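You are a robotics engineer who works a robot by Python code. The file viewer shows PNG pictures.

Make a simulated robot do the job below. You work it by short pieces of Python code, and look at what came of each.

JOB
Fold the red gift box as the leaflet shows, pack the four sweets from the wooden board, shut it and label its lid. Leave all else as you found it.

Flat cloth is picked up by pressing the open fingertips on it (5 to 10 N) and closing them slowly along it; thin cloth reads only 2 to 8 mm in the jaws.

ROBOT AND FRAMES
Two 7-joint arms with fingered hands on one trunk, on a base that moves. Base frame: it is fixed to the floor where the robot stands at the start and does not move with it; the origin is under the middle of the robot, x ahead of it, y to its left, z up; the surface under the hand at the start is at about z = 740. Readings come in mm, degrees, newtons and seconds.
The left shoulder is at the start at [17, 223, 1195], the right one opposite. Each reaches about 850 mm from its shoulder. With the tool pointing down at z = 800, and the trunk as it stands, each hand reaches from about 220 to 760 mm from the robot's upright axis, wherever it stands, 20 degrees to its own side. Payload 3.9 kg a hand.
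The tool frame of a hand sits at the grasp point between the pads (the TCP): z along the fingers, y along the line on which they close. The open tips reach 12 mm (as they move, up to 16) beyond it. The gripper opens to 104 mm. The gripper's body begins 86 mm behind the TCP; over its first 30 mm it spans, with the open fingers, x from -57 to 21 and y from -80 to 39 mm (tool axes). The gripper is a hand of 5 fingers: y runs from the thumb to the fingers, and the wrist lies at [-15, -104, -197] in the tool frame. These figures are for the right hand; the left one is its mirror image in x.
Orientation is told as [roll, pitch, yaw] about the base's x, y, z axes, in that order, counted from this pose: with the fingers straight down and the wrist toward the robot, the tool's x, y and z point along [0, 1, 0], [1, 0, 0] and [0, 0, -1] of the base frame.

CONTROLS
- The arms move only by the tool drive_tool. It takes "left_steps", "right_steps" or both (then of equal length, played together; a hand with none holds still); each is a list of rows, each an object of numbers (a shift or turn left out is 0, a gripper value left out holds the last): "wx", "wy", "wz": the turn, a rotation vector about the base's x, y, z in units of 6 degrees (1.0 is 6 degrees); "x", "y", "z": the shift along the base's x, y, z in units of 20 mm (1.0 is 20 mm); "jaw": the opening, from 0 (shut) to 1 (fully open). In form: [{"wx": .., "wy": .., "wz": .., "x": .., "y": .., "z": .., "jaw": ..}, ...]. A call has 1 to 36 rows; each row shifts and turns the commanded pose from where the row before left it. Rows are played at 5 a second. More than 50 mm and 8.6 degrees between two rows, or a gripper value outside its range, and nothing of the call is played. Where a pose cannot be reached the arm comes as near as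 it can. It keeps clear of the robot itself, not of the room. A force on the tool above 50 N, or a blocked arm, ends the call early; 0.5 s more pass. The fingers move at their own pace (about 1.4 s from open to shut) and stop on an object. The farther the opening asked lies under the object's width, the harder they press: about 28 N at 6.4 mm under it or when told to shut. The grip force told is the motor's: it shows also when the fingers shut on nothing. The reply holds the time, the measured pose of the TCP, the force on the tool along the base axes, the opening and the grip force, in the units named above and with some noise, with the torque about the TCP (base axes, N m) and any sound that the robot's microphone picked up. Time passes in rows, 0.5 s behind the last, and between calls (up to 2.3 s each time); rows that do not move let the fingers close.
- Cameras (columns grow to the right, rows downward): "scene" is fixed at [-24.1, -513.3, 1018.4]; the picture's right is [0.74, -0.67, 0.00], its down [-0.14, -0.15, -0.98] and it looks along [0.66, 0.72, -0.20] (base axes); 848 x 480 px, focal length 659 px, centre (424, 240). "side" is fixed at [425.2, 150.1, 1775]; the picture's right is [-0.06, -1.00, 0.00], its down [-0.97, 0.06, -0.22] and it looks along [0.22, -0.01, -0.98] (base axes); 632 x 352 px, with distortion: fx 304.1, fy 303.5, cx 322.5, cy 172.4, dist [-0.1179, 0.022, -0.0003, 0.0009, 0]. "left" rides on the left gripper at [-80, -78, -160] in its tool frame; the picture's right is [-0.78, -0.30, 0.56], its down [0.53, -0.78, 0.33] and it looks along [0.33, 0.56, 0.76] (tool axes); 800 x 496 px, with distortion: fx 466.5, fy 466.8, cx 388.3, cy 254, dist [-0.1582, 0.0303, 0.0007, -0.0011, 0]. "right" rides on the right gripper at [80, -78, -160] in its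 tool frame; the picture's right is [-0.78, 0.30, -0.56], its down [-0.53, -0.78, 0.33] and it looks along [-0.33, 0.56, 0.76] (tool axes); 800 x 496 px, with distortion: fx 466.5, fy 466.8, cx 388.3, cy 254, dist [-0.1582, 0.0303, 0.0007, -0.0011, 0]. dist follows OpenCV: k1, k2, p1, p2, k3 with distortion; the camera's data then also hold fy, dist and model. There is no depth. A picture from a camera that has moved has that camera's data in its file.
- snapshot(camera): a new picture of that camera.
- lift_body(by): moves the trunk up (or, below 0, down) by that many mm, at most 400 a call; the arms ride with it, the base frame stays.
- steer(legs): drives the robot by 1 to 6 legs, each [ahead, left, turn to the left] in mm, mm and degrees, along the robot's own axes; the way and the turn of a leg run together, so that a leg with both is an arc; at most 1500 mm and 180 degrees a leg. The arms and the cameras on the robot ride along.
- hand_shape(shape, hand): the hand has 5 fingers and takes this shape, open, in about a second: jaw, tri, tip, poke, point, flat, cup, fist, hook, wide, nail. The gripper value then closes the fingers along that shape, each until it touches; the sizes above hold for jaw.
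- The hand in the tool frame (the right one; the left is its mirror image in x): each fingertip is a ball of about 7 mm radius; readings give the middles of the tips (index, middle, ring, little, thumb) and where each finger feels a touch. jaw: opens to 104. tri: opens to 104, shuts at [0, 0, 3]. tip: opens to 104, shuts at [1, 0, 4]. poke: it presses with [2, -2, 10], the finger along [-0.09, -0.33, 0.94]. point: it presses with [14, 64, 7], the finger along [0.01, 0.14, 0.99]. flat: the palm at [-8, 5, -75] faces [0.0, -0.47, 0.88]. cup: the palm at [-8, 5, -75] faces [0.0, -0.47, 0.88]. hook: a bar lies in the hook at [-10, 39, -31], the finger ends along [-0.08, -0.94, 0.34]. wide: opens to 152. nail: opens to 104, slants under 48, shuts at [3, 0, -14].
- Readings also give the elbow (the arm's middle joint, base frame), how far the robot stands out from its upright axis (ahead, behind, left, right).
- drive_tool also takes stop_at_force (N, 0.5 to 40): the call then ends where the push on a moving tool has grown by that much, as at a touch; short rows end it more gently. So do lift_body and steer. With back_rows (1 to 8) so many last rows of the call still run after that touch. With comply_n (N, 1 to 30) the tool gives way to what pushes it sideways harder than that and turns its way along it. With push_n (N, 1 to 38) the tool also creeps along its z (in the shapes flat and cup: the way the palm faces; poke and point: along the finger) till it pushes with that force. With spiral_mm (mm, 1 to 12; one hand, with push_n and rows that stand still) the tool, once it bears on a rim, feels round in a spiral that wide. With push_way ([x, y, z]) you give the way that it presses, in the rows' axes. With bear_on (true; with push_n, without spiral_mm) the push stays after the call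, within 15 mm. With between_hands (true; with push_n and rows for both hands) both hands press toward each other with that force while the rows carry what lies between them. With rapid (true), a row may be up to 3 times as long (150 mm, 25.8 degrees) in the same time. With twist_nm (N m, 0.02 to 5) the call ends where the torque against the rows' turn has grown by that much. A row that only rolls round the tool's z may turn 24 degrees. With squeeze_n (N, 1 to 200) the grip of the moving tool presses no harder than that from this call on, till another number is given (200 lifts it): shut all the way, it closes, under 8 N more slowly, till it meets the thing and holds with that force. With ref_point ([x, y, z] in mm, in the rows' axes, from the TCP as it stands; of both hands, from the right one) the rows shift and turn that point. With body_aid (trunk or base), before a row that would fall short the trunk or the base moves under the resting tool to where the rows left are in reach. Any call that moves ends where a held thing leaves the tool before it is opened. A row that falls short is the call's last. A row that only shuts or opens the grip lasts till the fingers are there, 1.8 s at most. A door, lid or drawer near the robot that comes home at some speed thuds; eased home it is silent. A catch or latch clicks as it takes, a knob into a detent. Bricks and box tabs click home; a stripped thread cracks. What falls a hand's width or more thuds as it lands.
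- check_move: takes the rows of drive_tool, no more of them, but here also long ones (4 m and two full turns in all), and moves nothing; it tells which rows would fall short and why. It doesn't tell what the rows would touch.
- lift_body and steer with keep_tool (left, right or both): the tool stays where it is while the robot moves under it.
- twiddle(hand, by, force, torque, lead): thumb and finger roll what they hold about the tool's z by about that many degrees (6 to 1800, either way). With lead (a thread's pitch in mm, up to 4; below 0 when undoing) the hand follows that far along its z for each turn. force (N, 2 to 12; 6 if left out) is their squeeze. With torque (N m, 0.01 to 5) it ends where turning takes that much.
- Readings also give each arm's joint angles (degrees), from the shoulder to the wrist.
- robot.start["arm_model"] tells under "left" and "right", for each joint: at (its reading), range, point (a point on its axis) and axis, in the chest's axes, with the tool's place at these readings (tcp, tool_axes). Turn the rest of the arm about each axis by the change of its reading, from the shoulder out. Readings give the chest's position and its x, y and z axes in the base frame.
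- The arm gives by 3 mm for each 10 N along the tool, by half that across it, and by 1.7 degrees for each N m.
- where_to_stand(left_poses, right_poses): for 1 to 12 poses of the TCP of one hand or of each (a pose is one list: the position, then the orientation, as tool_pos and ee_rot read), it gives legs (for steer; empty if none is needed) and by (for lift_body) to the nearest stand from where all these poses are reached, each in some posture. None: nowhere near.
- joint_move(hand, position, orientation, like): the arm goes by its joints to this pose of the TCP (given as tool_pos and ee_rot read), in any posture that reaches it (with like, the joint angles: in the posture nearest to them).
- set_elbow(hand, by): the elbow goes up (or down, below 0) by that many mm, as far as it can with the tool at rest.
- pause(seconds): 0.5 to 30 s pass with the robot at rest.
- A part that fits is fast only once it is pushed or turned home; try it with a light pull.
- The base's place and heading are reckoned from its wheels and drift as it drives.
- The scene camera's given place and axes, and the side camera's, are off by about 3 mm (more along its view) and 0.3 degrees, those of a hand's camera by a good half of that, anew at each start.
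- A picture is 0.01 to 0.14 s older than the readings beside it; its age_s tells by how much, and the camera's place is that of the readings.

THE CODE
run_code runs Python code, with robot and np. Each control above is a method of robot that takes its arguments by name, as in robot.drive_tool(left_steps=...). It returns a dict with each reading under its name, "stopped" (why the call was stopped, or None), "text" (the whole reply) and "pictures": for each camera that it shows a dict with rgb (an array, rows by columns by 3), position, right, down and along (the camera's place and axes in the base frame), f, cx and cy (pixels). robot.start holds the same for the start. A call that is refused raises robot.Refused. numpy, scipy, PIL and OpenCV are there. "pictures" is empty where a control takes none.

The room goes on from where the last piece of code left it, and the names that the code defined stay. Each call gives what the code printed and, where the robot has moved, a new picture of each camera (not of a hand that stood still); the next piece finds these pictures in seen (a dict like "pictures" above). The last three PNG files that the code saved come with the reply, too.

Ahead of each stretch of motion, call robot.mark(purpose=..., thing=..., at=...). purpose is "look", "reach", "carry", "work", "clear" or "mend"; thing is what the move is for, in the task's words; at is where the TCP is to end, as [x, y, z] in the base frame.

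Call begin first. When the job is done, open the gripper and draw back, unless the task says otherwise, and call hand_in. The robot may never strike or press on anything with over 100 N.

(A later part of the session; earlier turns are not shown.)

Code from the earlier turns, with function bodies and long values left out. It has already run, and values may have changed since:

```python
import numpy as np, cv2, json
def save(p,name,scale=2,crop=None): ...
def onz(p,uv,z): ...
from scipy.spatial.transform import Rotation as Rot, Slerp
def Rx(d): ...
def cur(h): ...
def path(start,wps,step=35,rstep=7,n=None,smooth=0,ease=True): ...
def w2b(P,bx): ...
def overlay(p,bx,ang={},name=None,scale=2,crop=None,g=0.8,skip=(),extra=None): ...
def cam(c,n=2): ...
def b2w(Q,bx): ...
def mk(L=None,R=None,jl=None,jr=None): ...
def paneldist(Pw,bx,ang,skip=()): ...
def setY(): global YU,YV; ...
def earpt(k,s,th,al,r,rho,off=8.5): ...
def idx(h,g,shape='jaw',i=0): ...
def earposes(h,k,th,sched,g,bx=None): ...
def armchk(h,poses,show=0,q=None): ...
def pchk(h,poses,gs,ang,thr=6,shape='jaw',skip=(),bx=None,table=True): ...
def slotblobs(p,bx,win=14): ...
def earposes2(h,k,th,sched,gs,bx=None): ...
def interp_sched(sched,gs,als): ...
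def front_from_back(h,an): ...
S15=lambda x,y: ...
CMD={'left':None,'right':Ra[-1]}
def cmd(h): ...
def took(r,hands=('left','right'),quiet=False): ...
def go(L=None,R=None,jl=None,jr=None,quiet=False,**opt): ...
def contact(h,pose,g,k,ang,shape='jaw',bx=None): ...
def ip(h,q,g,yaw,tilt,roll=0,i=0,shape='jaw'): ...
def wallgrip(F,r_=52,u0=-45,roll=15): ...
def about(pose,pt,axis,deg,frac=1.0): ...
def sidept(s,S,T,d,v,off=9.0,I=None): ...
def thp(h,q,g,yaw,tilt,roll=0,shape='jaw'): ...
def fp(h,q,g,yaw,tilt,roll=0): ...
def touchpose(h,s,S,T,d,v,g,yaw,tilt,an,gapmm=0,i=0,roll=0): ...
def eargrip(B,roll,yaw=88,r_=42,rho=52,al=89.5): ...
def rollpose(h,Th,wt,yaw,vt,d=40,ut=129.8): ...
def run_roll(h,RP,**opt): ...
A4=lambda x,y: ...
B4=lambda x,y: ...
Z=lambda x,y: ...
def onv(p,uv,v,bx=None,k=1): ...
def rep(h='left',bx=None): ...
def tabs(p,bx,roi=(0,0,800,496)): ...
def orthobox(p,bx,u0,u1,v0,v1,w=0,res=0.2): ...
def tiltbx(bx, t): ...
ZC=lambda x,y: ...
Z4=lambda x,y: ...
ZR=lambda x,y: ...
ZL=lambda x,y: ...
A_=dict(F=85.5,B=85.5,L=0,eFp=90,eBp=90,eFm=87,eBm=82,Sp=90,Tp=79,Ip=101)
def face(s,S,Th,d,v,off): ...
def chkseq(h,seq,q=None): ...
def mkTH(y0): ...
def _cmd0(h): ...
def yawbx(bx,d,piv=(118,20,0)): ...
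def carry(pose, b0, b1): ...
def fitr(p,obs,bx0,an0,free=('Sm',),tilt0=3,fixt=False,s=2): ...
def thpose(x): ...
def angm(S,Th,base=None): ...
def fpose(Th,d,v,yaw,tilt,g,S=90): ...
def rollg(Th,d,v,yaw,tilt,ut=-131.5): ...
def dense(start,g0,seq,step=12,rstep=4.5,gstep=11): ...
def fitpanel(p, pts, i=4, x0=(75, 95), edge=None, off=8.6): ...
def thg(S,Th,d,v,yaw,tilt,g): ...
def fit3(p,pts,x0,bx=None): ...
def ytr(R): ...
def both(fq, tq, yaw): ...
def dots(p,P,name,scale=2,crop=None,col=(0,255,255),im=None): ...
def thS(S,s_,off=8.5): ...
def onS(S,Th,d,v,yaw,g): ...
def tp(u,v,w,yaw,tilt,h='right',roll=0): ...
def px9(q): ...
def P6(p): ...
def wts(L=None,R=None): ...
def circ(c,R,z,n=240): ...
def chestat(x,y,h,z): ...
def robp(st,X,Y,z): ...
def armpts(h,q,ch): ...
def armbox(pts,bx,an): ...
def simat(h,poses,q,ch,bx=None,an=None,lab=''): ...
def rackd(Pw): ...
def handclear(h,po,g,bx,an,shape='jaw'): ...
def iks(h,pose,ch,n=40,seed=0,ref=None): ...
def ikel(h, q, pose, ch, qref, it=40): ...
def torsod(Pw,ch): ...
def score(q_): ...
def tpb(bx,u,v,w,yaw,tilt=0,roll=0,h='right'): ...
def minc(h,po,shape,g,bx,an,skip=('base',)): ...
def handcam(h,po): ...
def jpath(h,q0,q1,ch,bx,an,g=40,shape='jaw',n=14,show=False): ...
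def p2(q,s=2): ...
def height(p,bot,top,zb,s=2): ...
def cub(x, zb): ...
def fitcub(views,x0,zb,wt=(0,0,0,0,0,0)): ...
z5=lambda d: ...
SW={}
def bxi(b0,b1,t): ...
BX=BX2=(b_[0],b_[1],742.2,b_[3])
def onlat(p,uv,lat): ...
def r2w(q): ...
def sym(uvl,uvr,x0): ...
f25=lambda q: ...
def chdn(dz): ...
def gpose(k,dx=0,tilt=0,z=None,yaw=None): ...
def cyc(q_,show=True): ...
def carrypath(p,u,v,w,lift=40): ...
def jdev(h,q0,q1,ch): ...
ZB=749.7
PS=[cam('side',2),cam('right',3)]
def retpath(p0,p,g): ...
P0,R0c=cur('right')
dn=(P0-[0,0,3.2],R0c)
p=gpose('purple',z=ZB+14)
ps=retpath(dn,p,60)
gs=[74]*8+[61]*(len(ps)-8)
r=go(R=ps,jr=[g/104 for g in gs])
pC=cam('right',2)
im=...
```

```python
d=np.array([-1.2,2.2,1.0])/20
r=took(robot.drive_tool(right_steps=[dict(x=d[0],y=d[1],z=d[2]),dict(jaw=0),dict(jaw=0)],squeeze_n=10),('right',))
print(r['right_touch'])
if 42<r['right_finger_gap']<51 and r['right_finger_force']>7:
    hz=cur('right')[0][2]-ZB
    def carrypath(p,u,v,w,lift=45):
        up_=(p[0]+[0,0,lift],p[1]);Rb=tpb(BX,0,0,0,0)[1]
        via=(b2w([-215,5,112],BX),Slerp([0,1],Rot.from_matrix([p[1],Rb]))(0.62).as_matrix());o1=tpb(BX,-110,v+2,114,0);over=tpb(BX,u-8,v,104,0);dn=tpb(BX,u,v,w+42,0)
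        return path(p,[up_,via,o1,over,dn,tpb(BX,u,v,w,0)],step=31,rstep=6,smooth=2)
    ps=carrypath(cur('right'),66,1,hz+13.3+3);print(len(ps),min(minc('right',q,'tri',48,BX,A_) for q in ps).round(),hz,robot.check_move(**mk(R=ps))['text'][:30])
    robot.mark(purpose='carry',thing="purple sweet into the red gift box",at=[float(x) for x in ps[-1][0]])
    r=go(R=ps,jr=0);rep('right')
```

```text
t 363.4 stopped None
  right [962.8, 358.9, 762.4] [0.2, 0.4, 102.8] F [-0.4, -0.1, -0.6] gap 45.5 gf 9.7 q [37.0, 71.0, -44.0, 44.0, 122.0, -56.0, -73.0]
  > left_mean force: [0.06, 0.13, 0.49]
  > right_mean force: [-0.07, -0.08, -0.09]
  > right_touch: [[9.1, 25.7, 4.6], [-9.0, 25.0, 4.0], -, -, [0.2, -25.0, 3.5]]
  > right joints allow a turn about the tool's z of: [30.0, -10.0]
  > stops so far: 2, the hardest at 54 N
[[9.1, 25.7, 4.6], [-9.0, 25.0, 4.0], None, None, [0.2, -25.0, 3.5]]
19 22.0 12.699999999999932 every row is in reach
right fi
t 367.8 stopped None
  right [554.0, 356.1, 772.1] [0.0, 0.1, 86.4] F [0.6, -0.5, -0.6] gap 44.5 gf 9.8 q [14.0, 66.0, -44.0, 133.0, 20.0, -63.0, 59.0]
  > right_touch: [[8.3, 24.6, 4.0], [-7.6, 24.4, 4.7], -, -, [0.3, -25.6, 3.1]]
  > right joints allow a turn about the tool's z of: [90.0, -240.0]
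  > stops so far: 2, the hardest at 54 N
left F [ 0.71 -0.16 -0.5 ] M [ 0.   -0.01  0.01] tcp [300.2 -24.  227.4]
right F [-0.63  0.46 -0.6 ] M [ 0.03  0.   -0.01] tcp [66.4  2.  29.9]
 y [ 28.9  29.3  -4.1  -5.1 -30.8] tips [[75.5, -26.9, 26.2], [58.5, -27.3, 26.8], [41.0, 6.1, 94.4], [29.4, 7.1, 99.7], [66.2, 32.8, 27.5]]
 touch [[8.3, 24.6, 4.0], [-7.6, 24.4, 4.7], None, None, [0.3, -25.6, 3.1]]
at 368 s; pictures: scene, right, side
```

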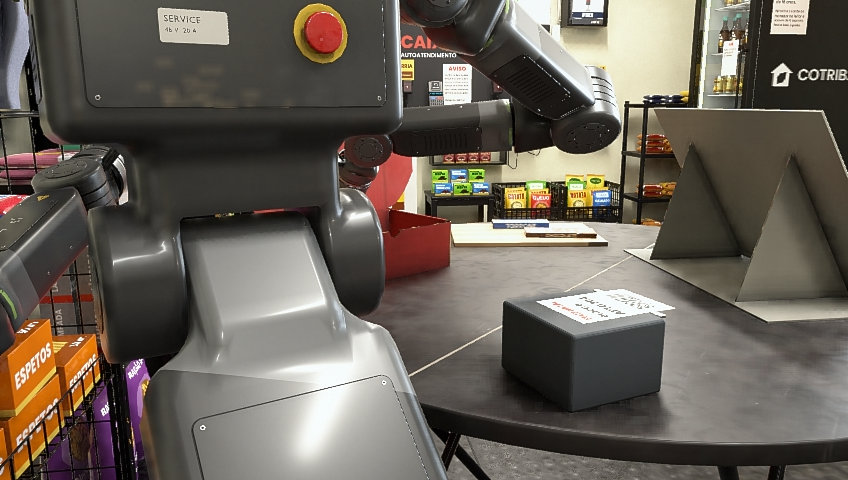

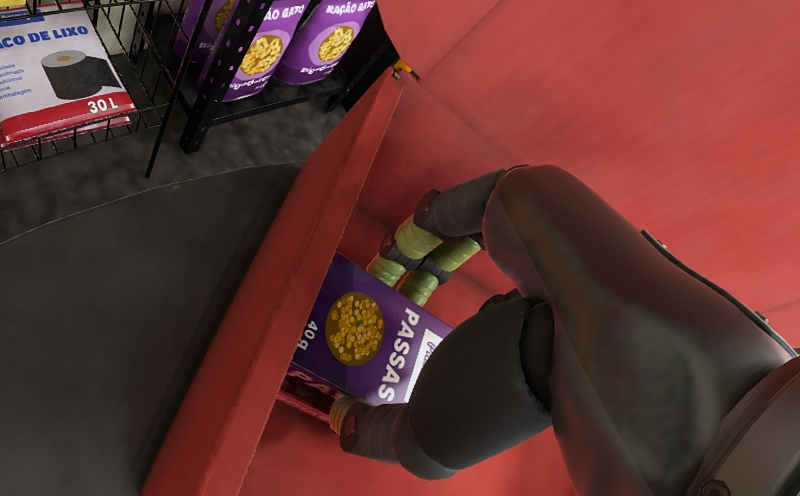

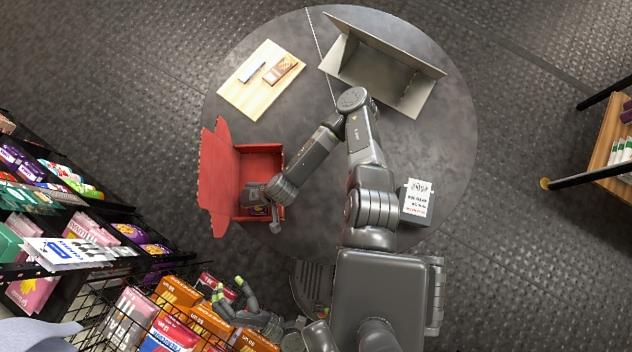

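```python
P0,R0c=cur('right');dn=(P0-[0,0,3.6],R0c)
p=gpose('choc',z=ZB+17)
ps=retpath(dn,p,60);gs=[58]*6+[65]*(len(ps)-6)
print(len(ps),np.round([minc('right',q,'tri',g,BX,A_) for q,g in zip(ps,gs)]))
print(robot.check_move(**mk(R=[dn]+ps))['text'][:24]);o=armchk('right',ps)
robot.mark(purpose='carry',thing="purple sweet into the red gift box",at=[float(x) for x in dn[0]])
r=go(R=[dn,dn],jr=[0,58/104],quiet=True);print(r['right_wrist_force'],r['right_finger_gap'],w2b(cur('right')[0],BX).round(1));CMD['right']=dn
robot.mark(purpose='reach',thing="chocolate bar",at=[float(x) for x in p[0]])
r=go(R=ps,jr=[g/104 for g in gs]);print(p[0].round(1))
def showsw(ks):
    pC=cam('right',2);im=None
    for k in ks:
        c=cub(SW[k],ZB);E=np.vstack([c[a]+np.linspace(0,1,35)[:,None]*(c[b]-c[a]) for a,b in ('AB','BC','CD','DA',('A_','D_'),('A_','B_'))]);im=dots(pC,E,'r.png',2.6,(130,150,660,496),im=im)
    return pC
pC=showsw(['choc','blue'])
```

```text
21 [ 25.  27.  29.  30.  31.  32.  31.  18.  19.  34.  41.  66.  97. 127.
 133. 140. 151. 164. 174. 180. 181.]
every row is in reach
ri
right err 0.1 rack 475 easel 143 block 267 qend [  4.  82. -27.  59.  90. -27.  11.] elbow [  44. -551. 1097.]
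[-0.2, 0.8, -0.4] 58.2 [67.6  2.1 26. ]
t 374.1 stopped None
  right [1059.3, 277.8, 764.2] [-0.2, 0.0, 43.1] F [1.0, 0.4, 0.1] gap 63.8 gf 0.1 q [8.0, 83.0, -31.0, 58.0, 90.0, -27.0, 11.0]
  > right joints allow a turn about the tool's z of: [0.0, 0.0]
  > stops so far: 2, the hardest at 54 N
[1059.5  275.4  766.7]
at 374 s; pictures: scene, right, side, r.png
```

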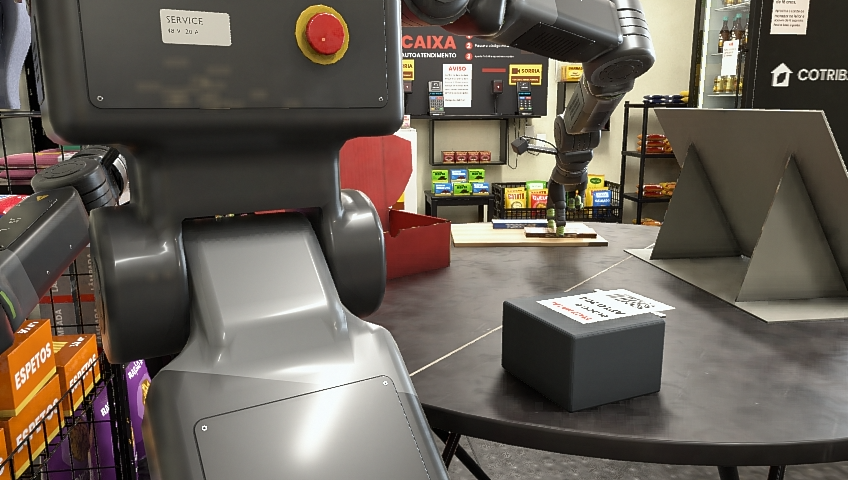

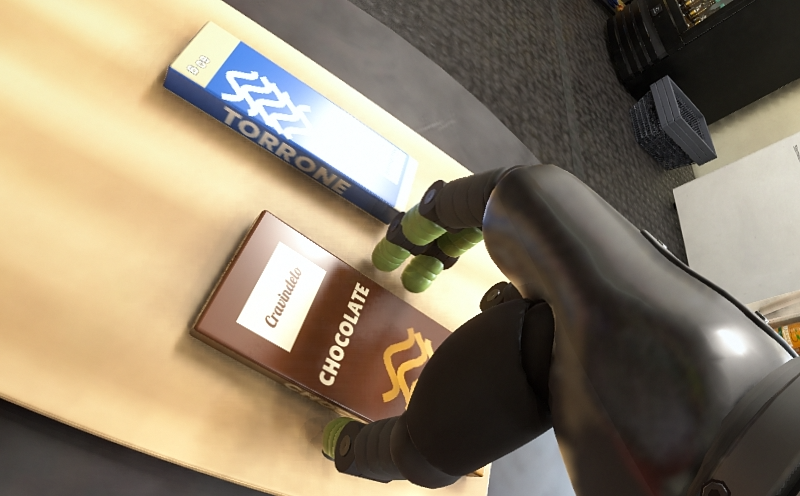

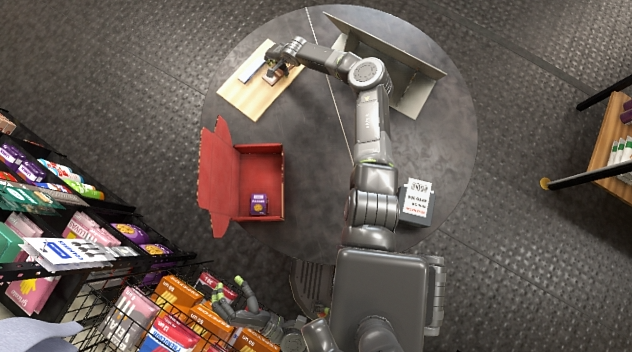

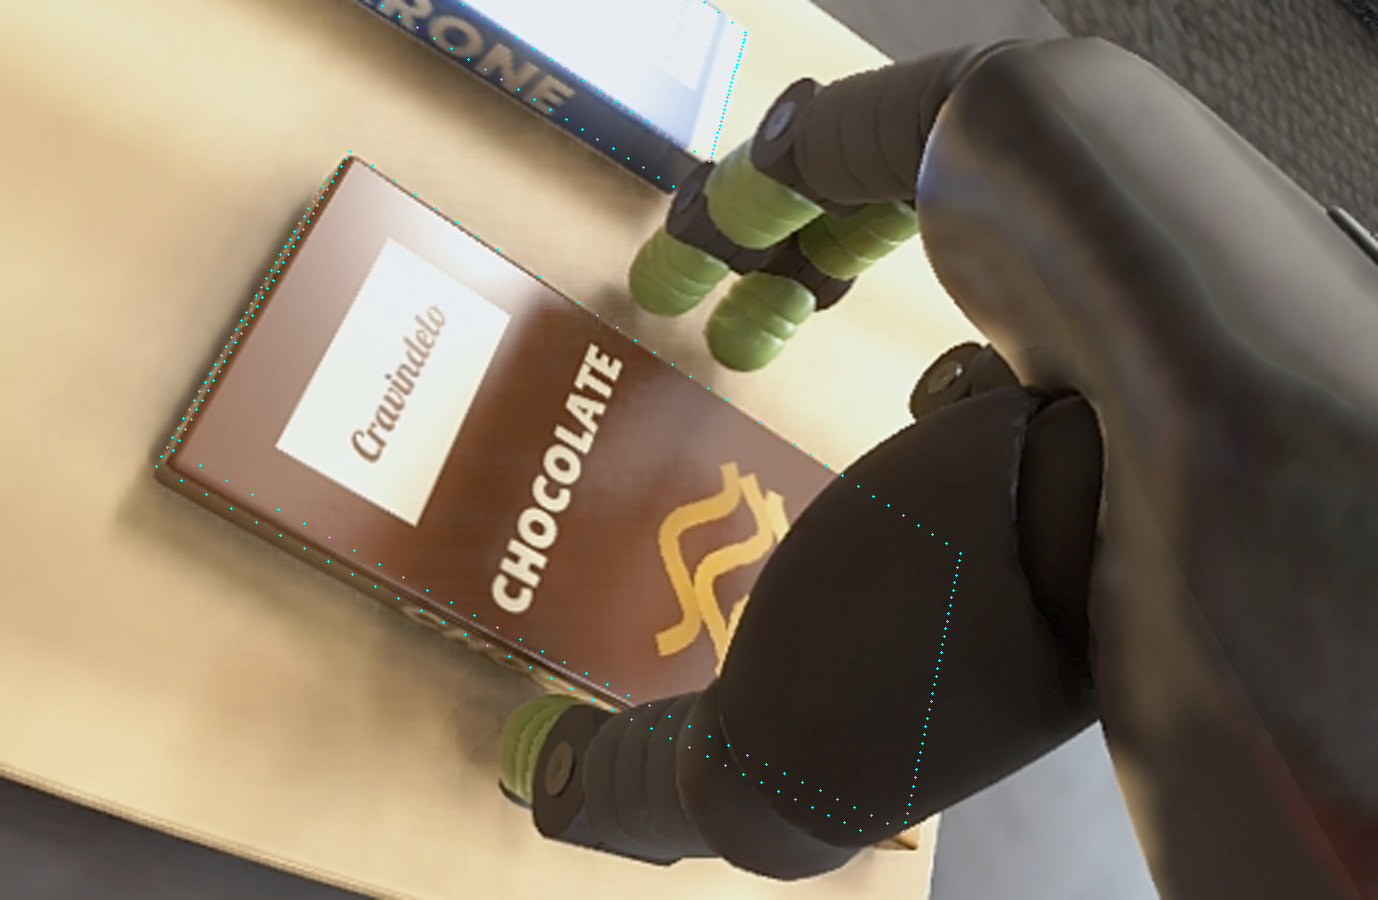

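```python
o_={k:p2(v,2.6)+[130,150] for k,v in dict(A=(170,464),B=(351,156),D=(918,849),A_=(156,474)).items()}
SW['choc']=fitcub([(pC,o_)],SW['choc'],ZB,(0,0,0,0,0,0.5))
ob_={k:np.array(v,float) for k,v in dict(A=(168,66),B=(210,21),C=(417,162),A_=(163,85),D_=(387,224)).items()}
SW['blue']=fitcub([(pC,ob_)],SW['blue'],ZB,(0,0,0,0,0,0.3))
p=gpose('choc',z=ZB+12.2);d=(p[0]-cur('right')[0])/20;print(d*20)
r=took(robot.drive_tool(right_steps=[dict(x=float(d[0]),y=float(d[1]),z=float(d[2])),dict(jaw=0),dict(jaw=0)],squeeze_n=10),('right',))
print(r['right_touch'])
pC=showsw(['choc'])
```

```text
[1061.4  272.7   43.   139.3   54.6    9. ] rms 0.33
[1067.3  381.2   47.3  118.7   35.4   12.2] rms 0.36
[ 2.14610855 -5.09512298 -2.3       ]
t 376.6 stopped None
  right [1061.2, 273.6, 764.6] [-0.3, 0.0, 43.1] F [0.0, -0.8, -0.3] gap 50.6 gf 9.8 q [7.0, 83.0, -31.0, 58.0, 92.0, -26.0, 9.0]
  > left_mean force: [-0.03, 0.01, -0.01]
  > right_mean force: [0.11, 0.0, 0.06]
  > right_touch: [[8.4, 27.1, 3.5], [-8.2, 28.1, 4.0], -, -, [-0.4, -28.5, 2.9]]
  > right joints allow a turn about the tool's z of: [0.0, 0.0]
  > stops so far: 2, the hardest at 54 N
[[8.4, 27.1, 3.5], [-8.2, 28.1, 4.0], None, None, [-0.4, -28.5, 2.9]]
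at 377 s; pictures: scene, right, side, r.png
```

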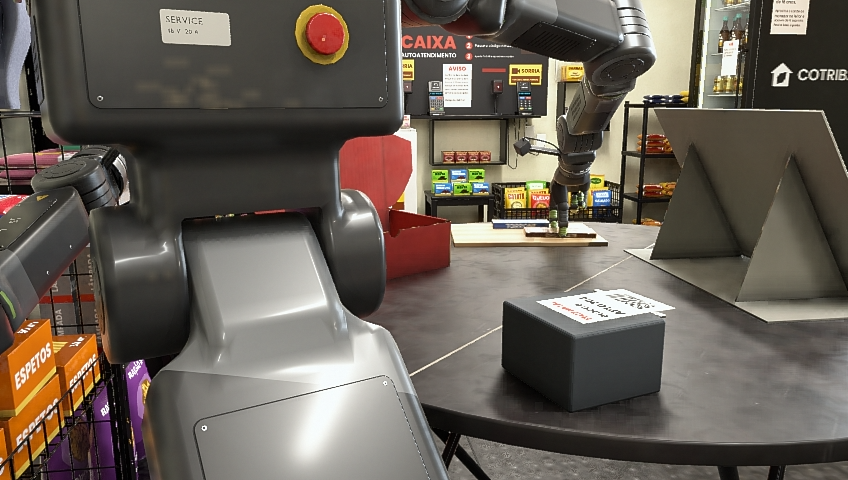

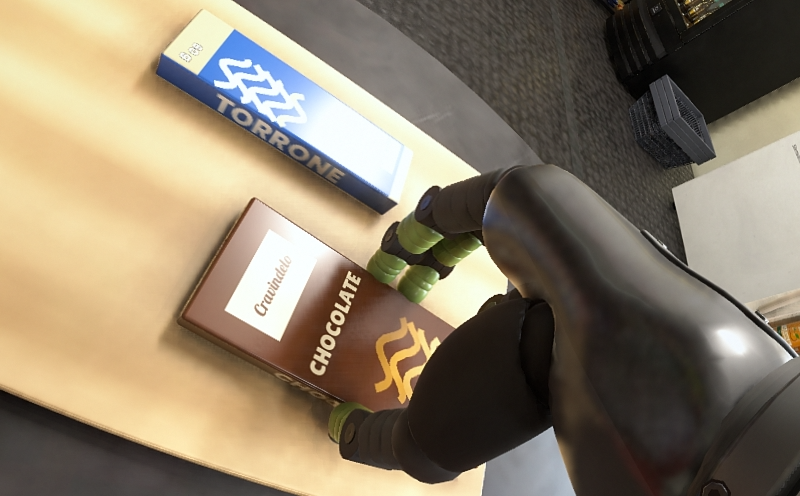

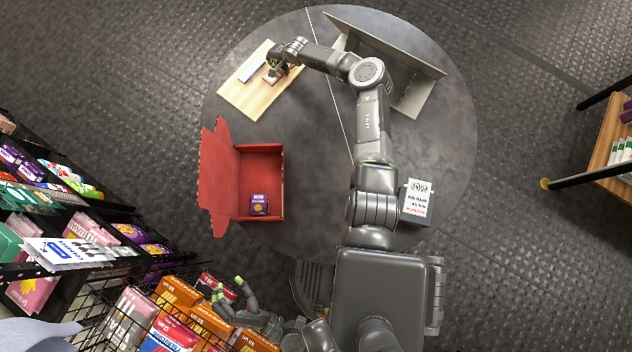

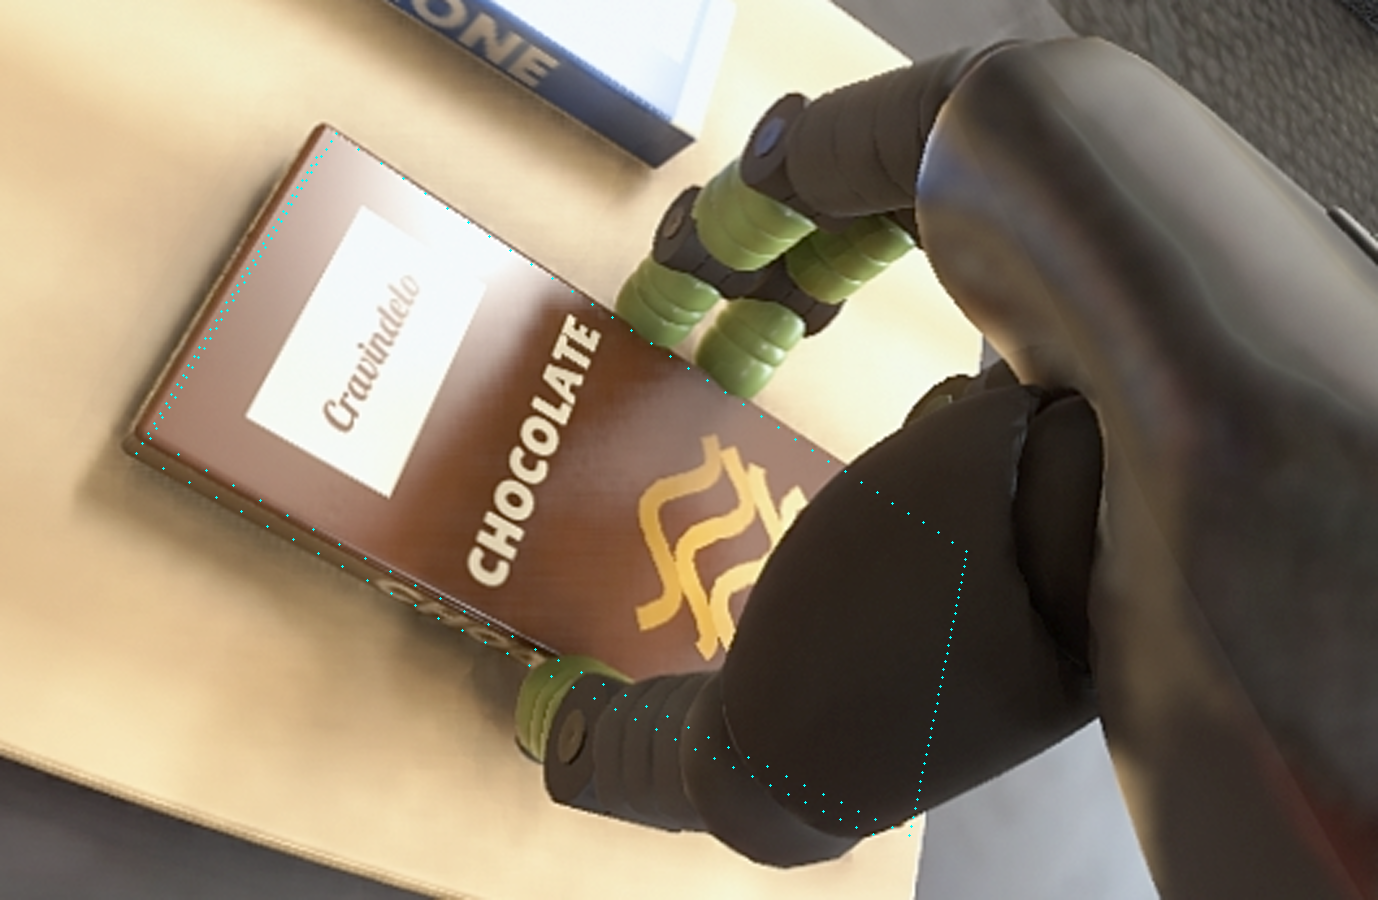

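```python
def carrypath2(p,u,v,w,lift=45):
    up_=(p[0]+[0,0,lift],p[1]);Rb=tpb(BX,0,0,0,0)[1]
    via=(b2w([-255,10,116],BX),Slerp([0,1],Rot.from_matrix([p[1],Rb]))(0.6).as_matrix());o1=tpb(BX,-130,v+4,118,0);over=tpb(BX,u+10,v,118,0);dn=tpb(BX,u+10,v,80,0)
    return path(p,[up_,via,o1,over,dn,tpb(BX,u,v,w,0)],step=29,rstep=6,smooth=1)
def objclear(ps,L,W,H,hz):
    g=np.array([[x,y,z] for x in np.linspace(-L/2,L/2,15) for y in (-W/2,W/2) for z in (hz,hz-H)]);o=[]
    for P,R in ps: d=paneldist(P+g@R.T,BX,A_,('base',));o.append(min(x.min() for x in d.values())-1)
    return np.round(o)
ps=carrypath2(cur('right'),-38,2,46);print(len(ps),np.round([minc('right',q,'tri',52,BX,A_) for q in ps]),objclear(ps,139,55,10,13),robot.check_move(**mk(R=ps))['text'][:24])
robot.mark(purpose='carry',thing="chocolate bar into the red gift box",at=[float(x) for x in tpb(BX,-40,2,13,0)[0]])
r=go(R=ps,jr=0);rep('right')
pC=cam('right',3);overlay(pC,BX,A_,'r.png',2,skip=('eFp','eFm','eBp','eBm'))
```

```text
20 [183. 179. 170. 157. 147. 141. 140. 114.  85.  58.  39.  35.  29.  27.
  32.  31.  30.  28.  27.  21.] [247. 234. 213. 188. 164. 134. 105.  78.  57.  40.  24.  24.  25.  25.
  25.  25.  19.  15.  11.   6.] every row is in reach
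ri
t 381.0 stopped None
  right [658.5, 349.6, 789.7] [0.0, -0.2, 86.4] F [0.2, -0.6, -0.6] gap 50.2 gf 10.0 q [11.0, 86.0, -41.0, 126.0, 31.0, -39.0, 58.0]
  > right_touch: [[8.3, 26.4, 4.0], [-9.1, 27.9, 3.6], -, -, [-1.1, -29.0, 3.9]]
  > right joints allow a turn about the tool's z of: [80.0, -10.0]
  > stops so far: 2, the hardest at 54 N
left F [0.46 0.63 0.7 ] M [-0.01 -0.01  0.03] tcp [300.  -24.1 227.5]
right F [-0.24  0.59 -0.6 ] M [0.   0.   0.02] tcp [-38.3   2.1  47.5]
 y [ 31.7  31.9  -5.3  -4.6 -34.2] tips [[-29.5, -29.6, 43.0], [-46.8, -29.8, 44.1], [-64.6, 7.7, 112.6], [-75.5, 7.0, 118.7], [-38.1, 36.3, 44.5]]
 touch [[8.3, 26.4, 4.0], [-9.1, 27.9, 3.6], None, None, [-1.1, -29.0, 3.9]]
at 381 s; pictures: scene, right, side, r.png
```

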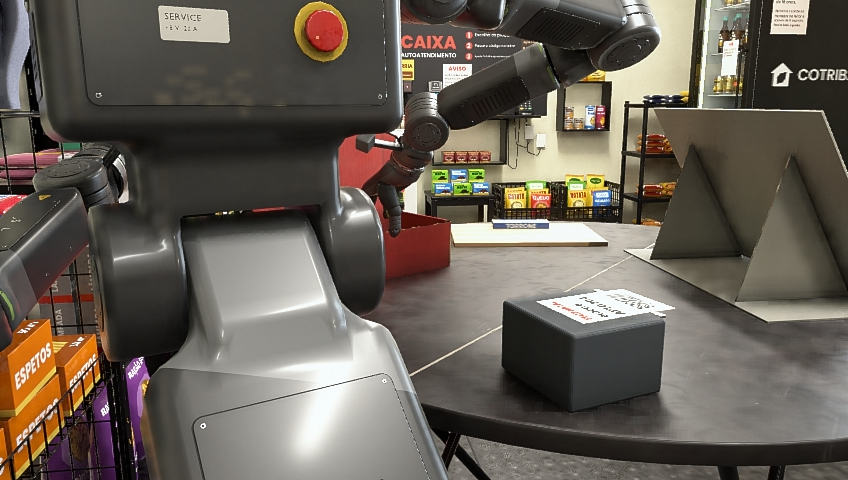

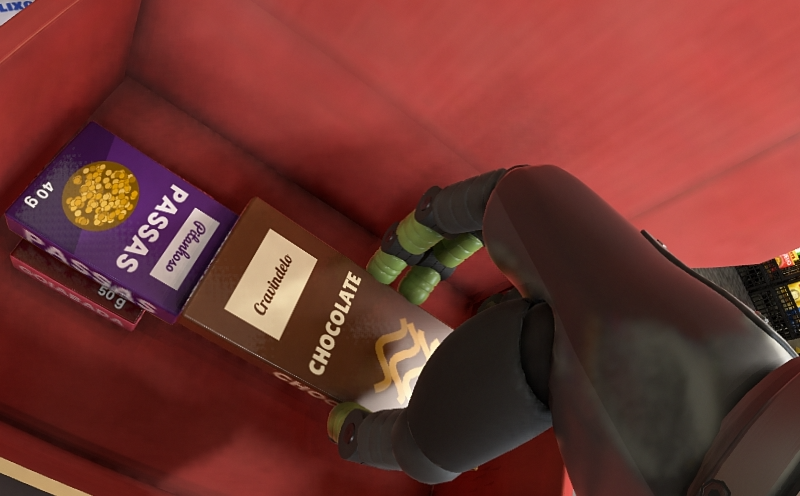

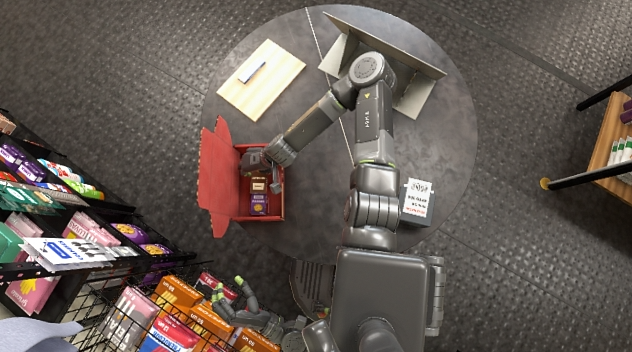

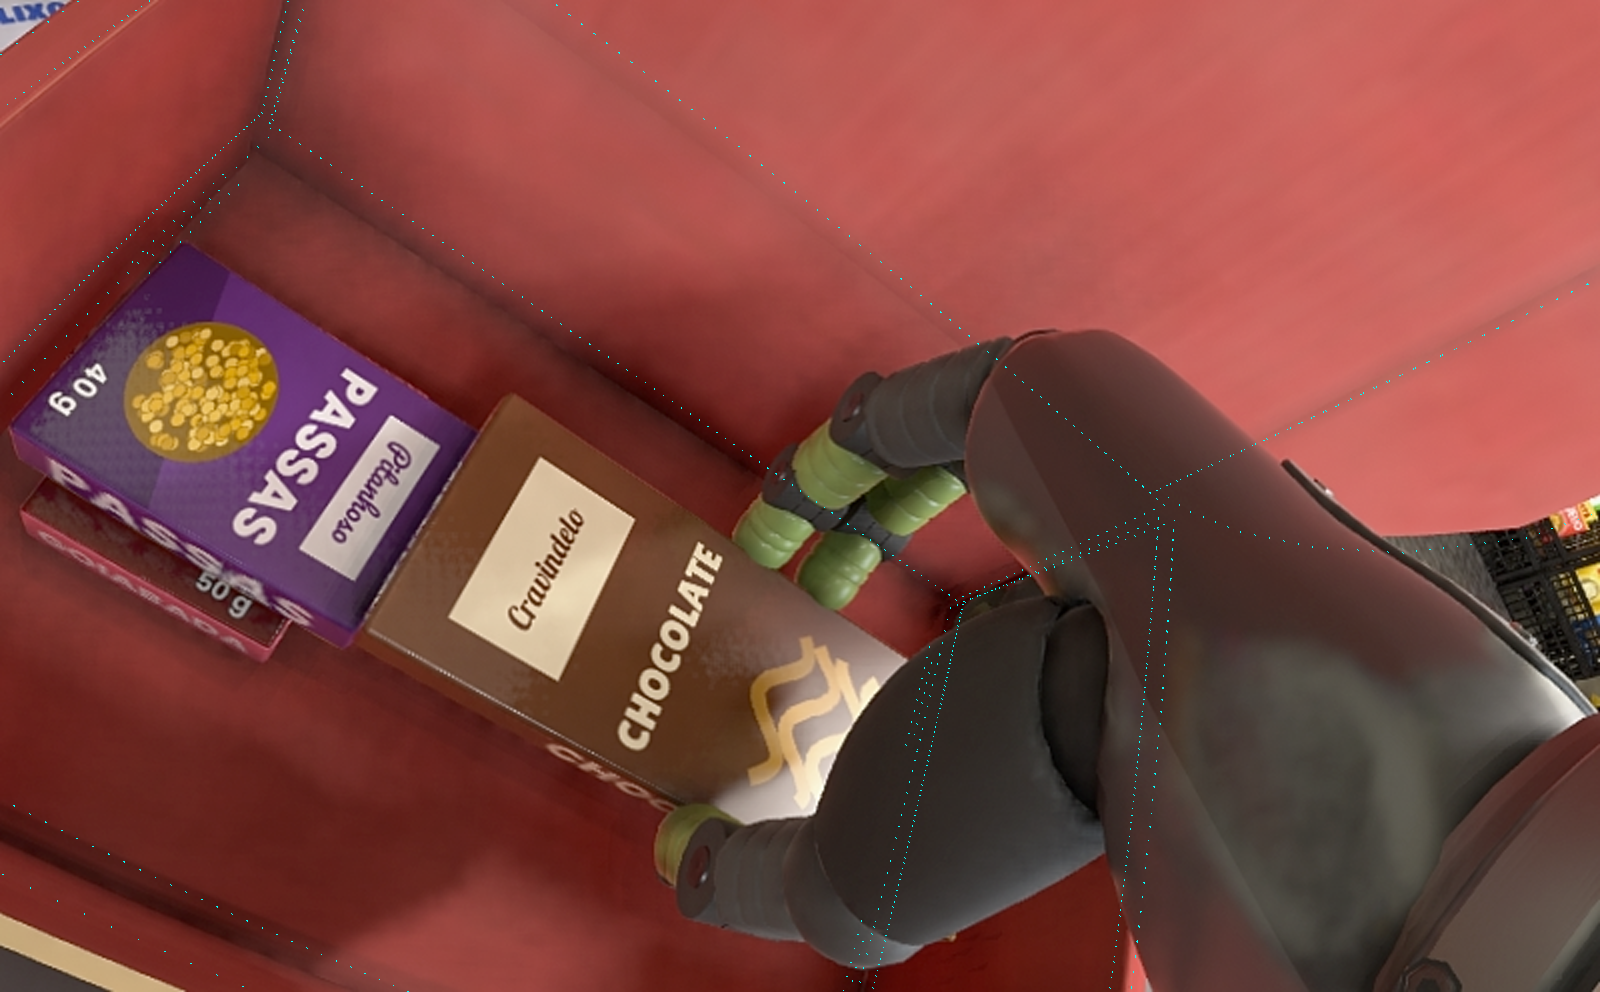

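```python
f=lambda px,w:w2b(onz(pC,p2(px),742.2+w),BX).round(1)
print('purple',f([(362,622),(476,430),(186,241),(11,427)],26.5))
print('choc',f([(371,628),(513,395)],44),f([(955,936)],44))
print('floor corner',f([(256,148)],0),'wall top',f([(2,125),(165,2)],79.5))
print('pink',f([(22,508),(268,648)],13.3))
```

```text
purple [[ 32.9  25.3  26.5]
 [ 33.6 -22.   26.5]
 [101.7 -21.9  26.5]
 [101.7  27.7  26.5]]
choc [[ 31.9  30.9  44. ]
 [ 31.9 -23.   44. ]] [-104.6   31.7   44. ]
floor corner [115.3 -69.9   0. ] wall top [[112.2   9.6  79.5]
 [112.4 -24.3  79.5]]
pink [[95.3 35.3 13.3]
 [44.9 34.7 13.3]]
at 381 s; pictures: none, as the robot has not moved
```

```python
P0,R0c=cur('right');u0,v0,w0=w2b(P0,BX)
ps=[(b2w([u0-2.5,v0+1,w],BX),R0c) for w in (43,33,23,16)]+[(b2w([u0+2,v0+1,14],BX),R0c)]
robot.mark(purpose='carry',thing="chocolate bar into the red gift box",at=[float(x) for x in ps[-1][0]])
r=go(R=ps,jr=0,quiet=True);print(r['right_wrist_force'],r['right_finger_gap'],w2b(cur('right')[0],BX).round(1),r['right_touch'])
pC=cam('right',2);save(pC,'a.png',1.3)
print('purple',f([(362,622)],26.5))
```

```text
[0.4, -0.2, 2.1] 50.2 [-35.    4.6  13.6] [[8.9, 27.0, 4.1], [-9.2, 27.2, 3.9], None, None, [-1.6, -28.5, 2.9]]
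purple [37.2 36.3 26.5]
at 382 s; pictures: scene, right, side, a.png
```

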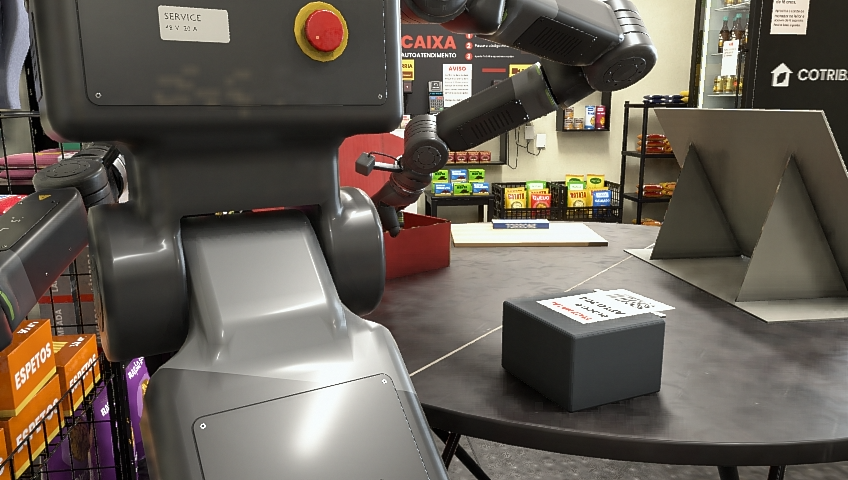

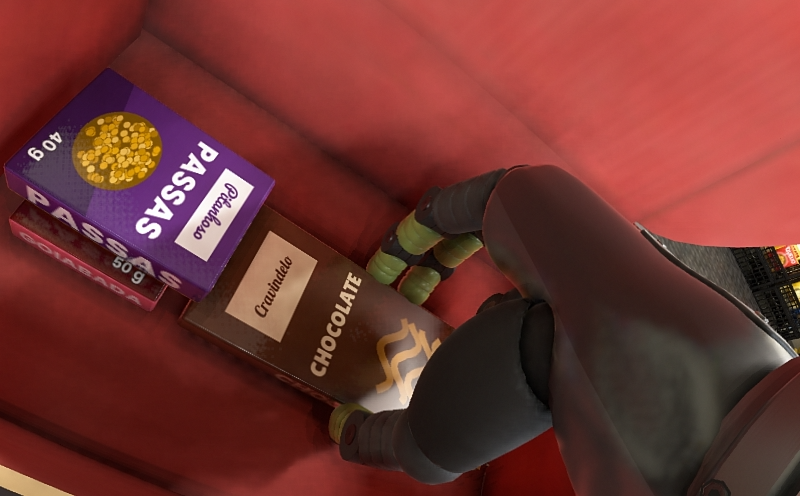

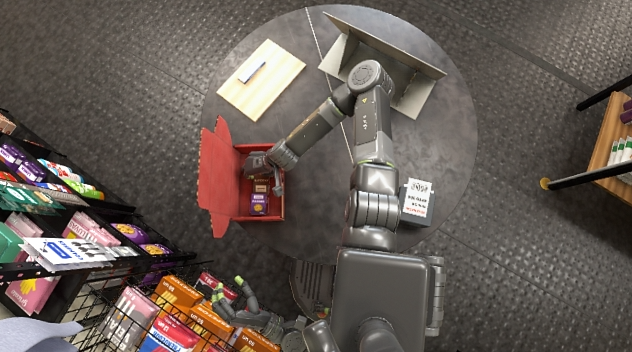

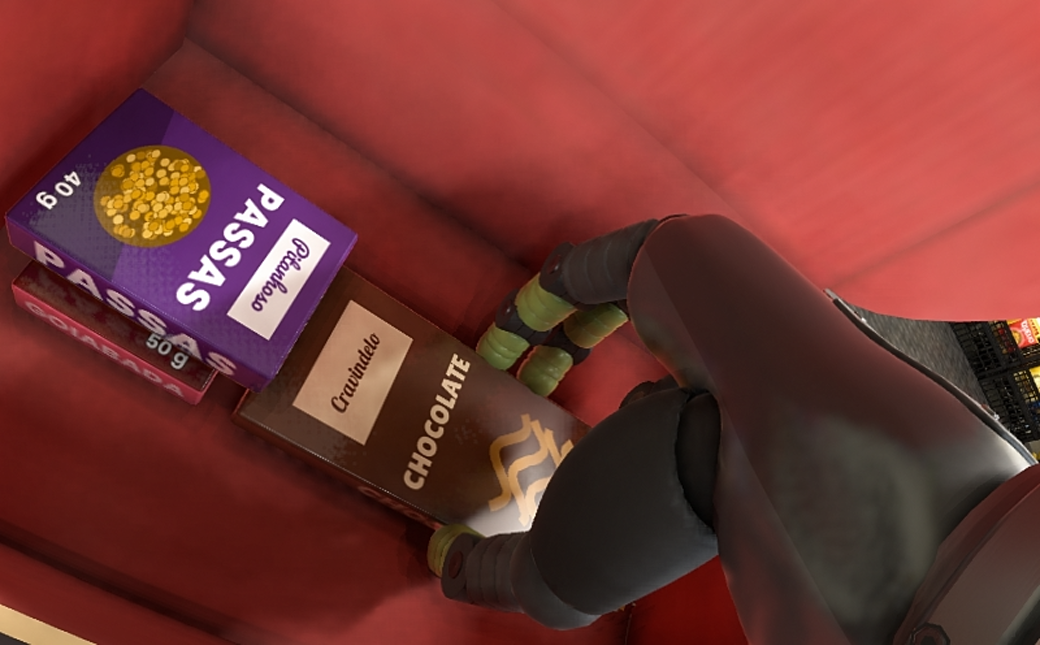

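```python
c_=b2w([0,5,0],BX);BX=(c_[0],c_[1],742.2,BX[3])
dn=cur('right');CMD['right']=None
p=gpose('blue',dx=3,tilt=1.5,z=ZB+17)
u,v,w=w2b(dn[0],BX)
Rb=tpb(BX,0,0,0,0)[1]
ps=path(dn,[tpb(BX,u,v+2,w+55,0),tpb(BX,u-15,v+4,108,0),tpb(BX,-130,10,112,0),(b2w([-240,5,105],BX),Slerp([0,1],Rot.from_matrix([Rb,p[1]]))(0.4).as_matrix()),(p[0]+[0,0,50],p[1]),p],step=32,rstep=6,smooth=1);gs=[63]*4+[47]*(len(ps)-4)
print(len(ps),np.round([minc('right',q,'tri',g,BX,A_) for q,g in zip(ps,gs)]))
t=robot.check_move(**mk(R=[dn]+ps+[(p[0]-[0,0,6],p[1])]))['text'];print(t[:200])
if t.startswith('every'):
    robot.mark(purpose='reach',thing="blue sweet (Torrone)",at=[float(x) for x in p[0]])
    r=go(R=[dn]+ps,jr=[63/104]+[g/104 for g in gs]);print(p[0].round(1))
    pC=showsw(['blue'])
```

```text
19 [ 22.  24.  26.  29.  22.  20.  29.  36.  46.  68.  92. 107.  97.  95.
 101. 113. 123. 126. 126.]
every row is in reach
right fingertips at the last pose, as now bent (base frame): [[1082.0, 413.0, 757.0], [1095.0, 401.0, 757.0], [1081.0, 361.0, 825.0], [1089.0, 353.0, 831.0], [1044.0, 358.0, 756.
t 388.1 stopped None
  right [1065.5, 383.3, 767.1] [0.2, -1.4, 47.2] F [0.2, -0.4, 0.5] gap 47.0 gf 0.1 q [39.0, 61.0, -25.0, 36.0, 69.0, -41.0, -6.0]
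  > right joints allow a turn about the tool's z of: [60.0, 0.0]
  > stops so far: 2, the hardest at 54 N
[1065.1  383.2  766.7]
at 388 s; pictures: scene, right, side, r.png
```

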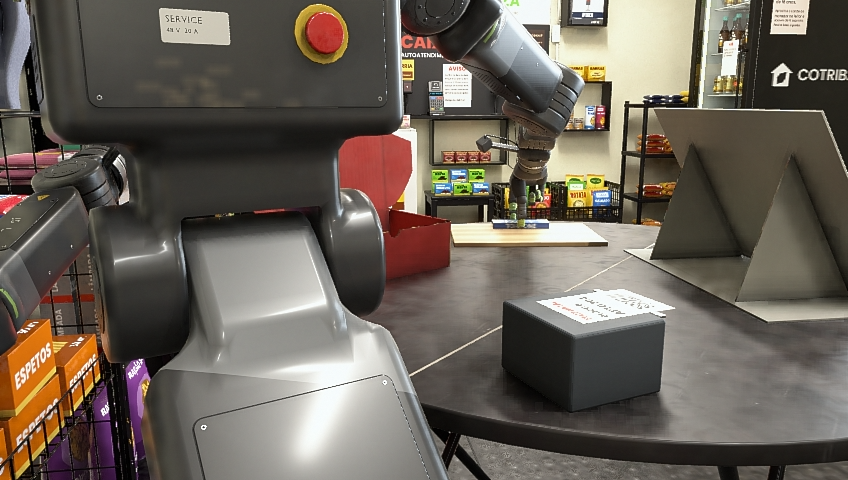

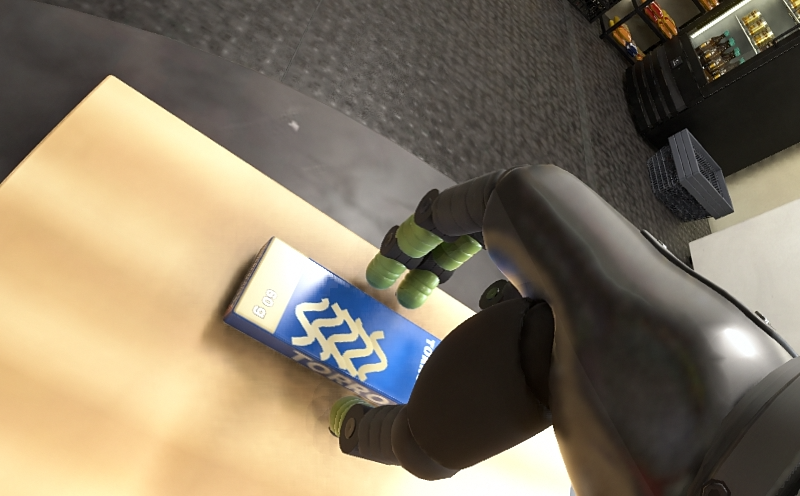

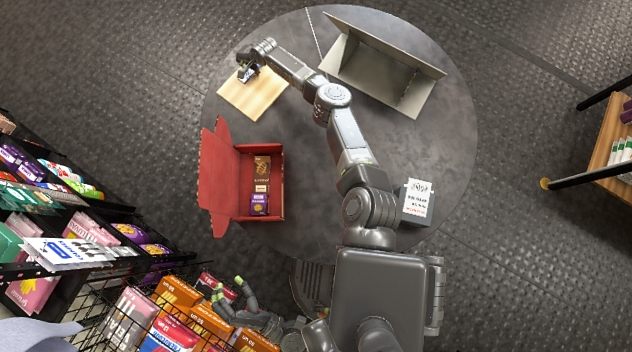

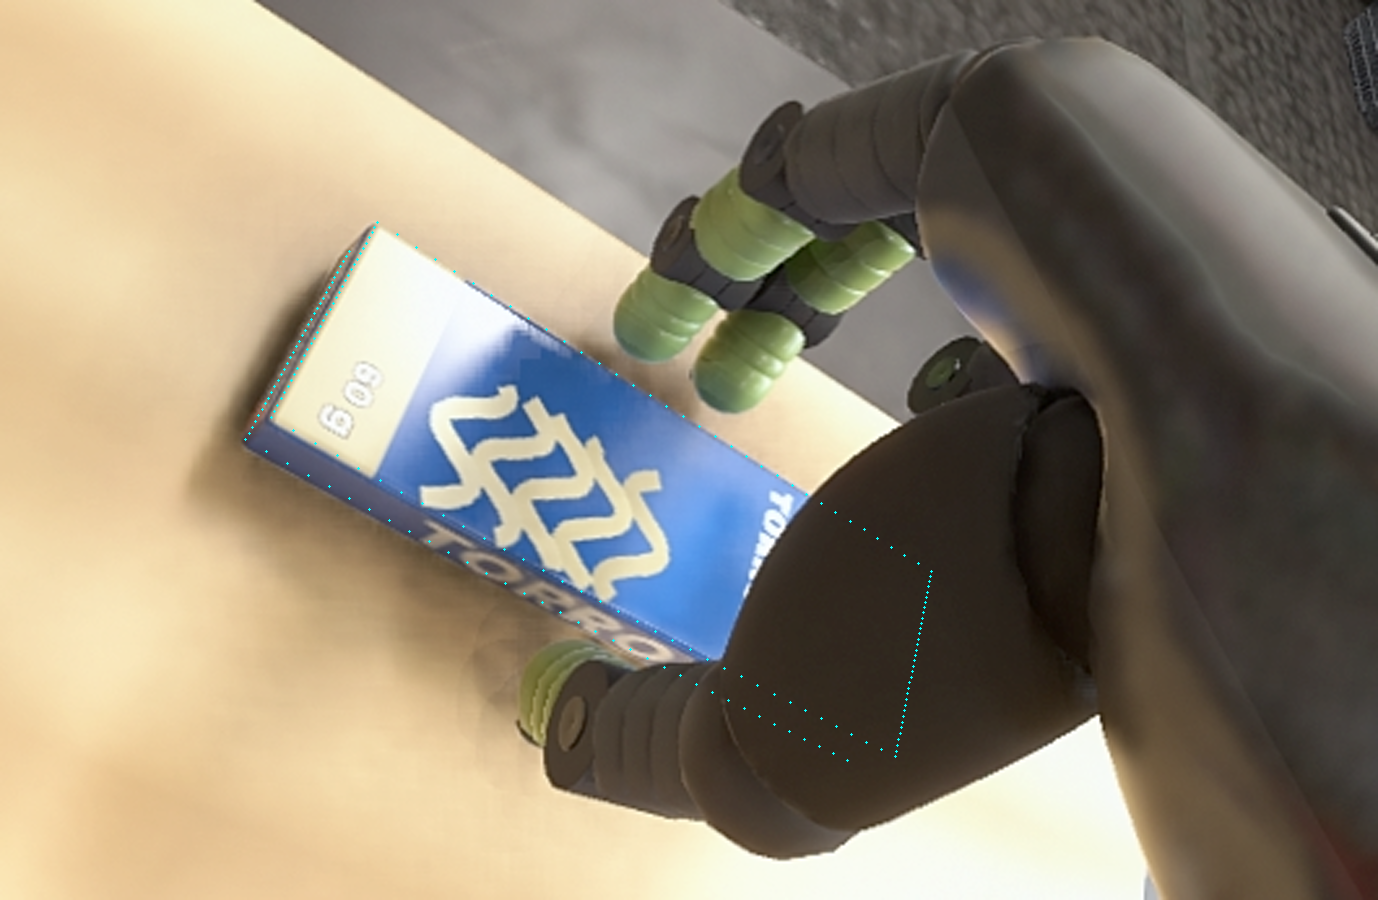

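```python
r=took(robot.drive_tool(right_steps=[dict(z=-4.3/20),dict(jaw=0),dict(jaw=0)],squeeze_n=10),('right',))
print(r['right_touch'])
if 29<r['right_finger_gap']<38 and r['right_finger_force']>7:
    hz=cur('right')[0][2]-ZB
    ps=carrypath2(cur('right'),-34,-1,hz+9.5+3);ps=[(P,R@Rx(-1.5*min(1,i/8))) for i,(P,R) in enumerate(ps)]
    t=robot.check_move(**mk(R=ps))['text'];print(len(ps),min(minc('right',q,'tri',34,BX,A_) for q in ps).round(),objclear(ps,125,36,12,13).min(),hz,t[:24])
    robot.mark(purpose='carry',thing="blue sweet into the red gift box",at=[float(x) for x in ps[-1][0]])
    r=go(R=ps,jr=0);rep('right')
```

```text
t 390.0 stopped None
  right [1064.8, 384.0, 762.7] [0.1, -1.4, 47.2] F [-1.0, -0.4, 1.2] gap 30.2 gf 9.5 q [40.0, 60.0, -25.0, 35.0, 69.0, -41.0, -7.0]
  > left_mean force: [0.01, -0.01, 0.01]
  > right_mean force: [-0.57, -0.36, 1.81]
  > right_touch: [[8.5, 15.4, 4.2], [-7.7, 15.8, 3.7], -, -, [1.9, -20.5, 4.2]]
  > right joints allow a turn about the tool's z of: [60.0, 0.0]
  > stops so far: 2, the hardest at 54 N
[[8.5, 15.4, 4.2], [-7.7, 15.8, 3.7], None, None, [1.9, -20.5, 4.2]]
21 24.0 17.0 13.0 every row is in reach
ri
t 395.4 stopped None
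  right [657.2, 346.4, 767.2] [-0.1, -1.6, 86.7] F [-0.2, 0.0, -0.8] gap 30.4 gf 9.8 q [16.0, 85.0, -51.0, 125.0, 23.0, -37.0, 63.0]
  > right_touch: [[9.1, 16.2, 4.4], [-8.5, 15.8, 2.9], -, -, [0.9, -20.1, 2.7]]
  > right joints allow a turn about the tool's z of: [120.0, -10.0]
  > stops so far: 2, the hardest at 54 N
left F [0.49 0.23 0.  ] M [ 0.02 -0.01  0.  ] tcp [300.2 -29.1 227.5]
right F [ 0.2   0.01 -0.8 ] M [ 0.02 -0.01  0.01] tcp [-37.2   0.4  25. ]
 y [ 22.2  20.5  -3.7  -5.2 -25.2] tips [[-27.8, -21.9, 21.4], [-45.7, -20.2, 22.4], [-62.3, 5.8, 89.3], [-74.3, 7.4, 95.7], [-37.1, 25.5, 21.2]]
 touch [[9.1, 16.2, 4.4], [-8.5, 15.8, 2.9], None, None, [0.9, -20.1, 2.7]]
at 395 s; pictures: scene, right, side
```

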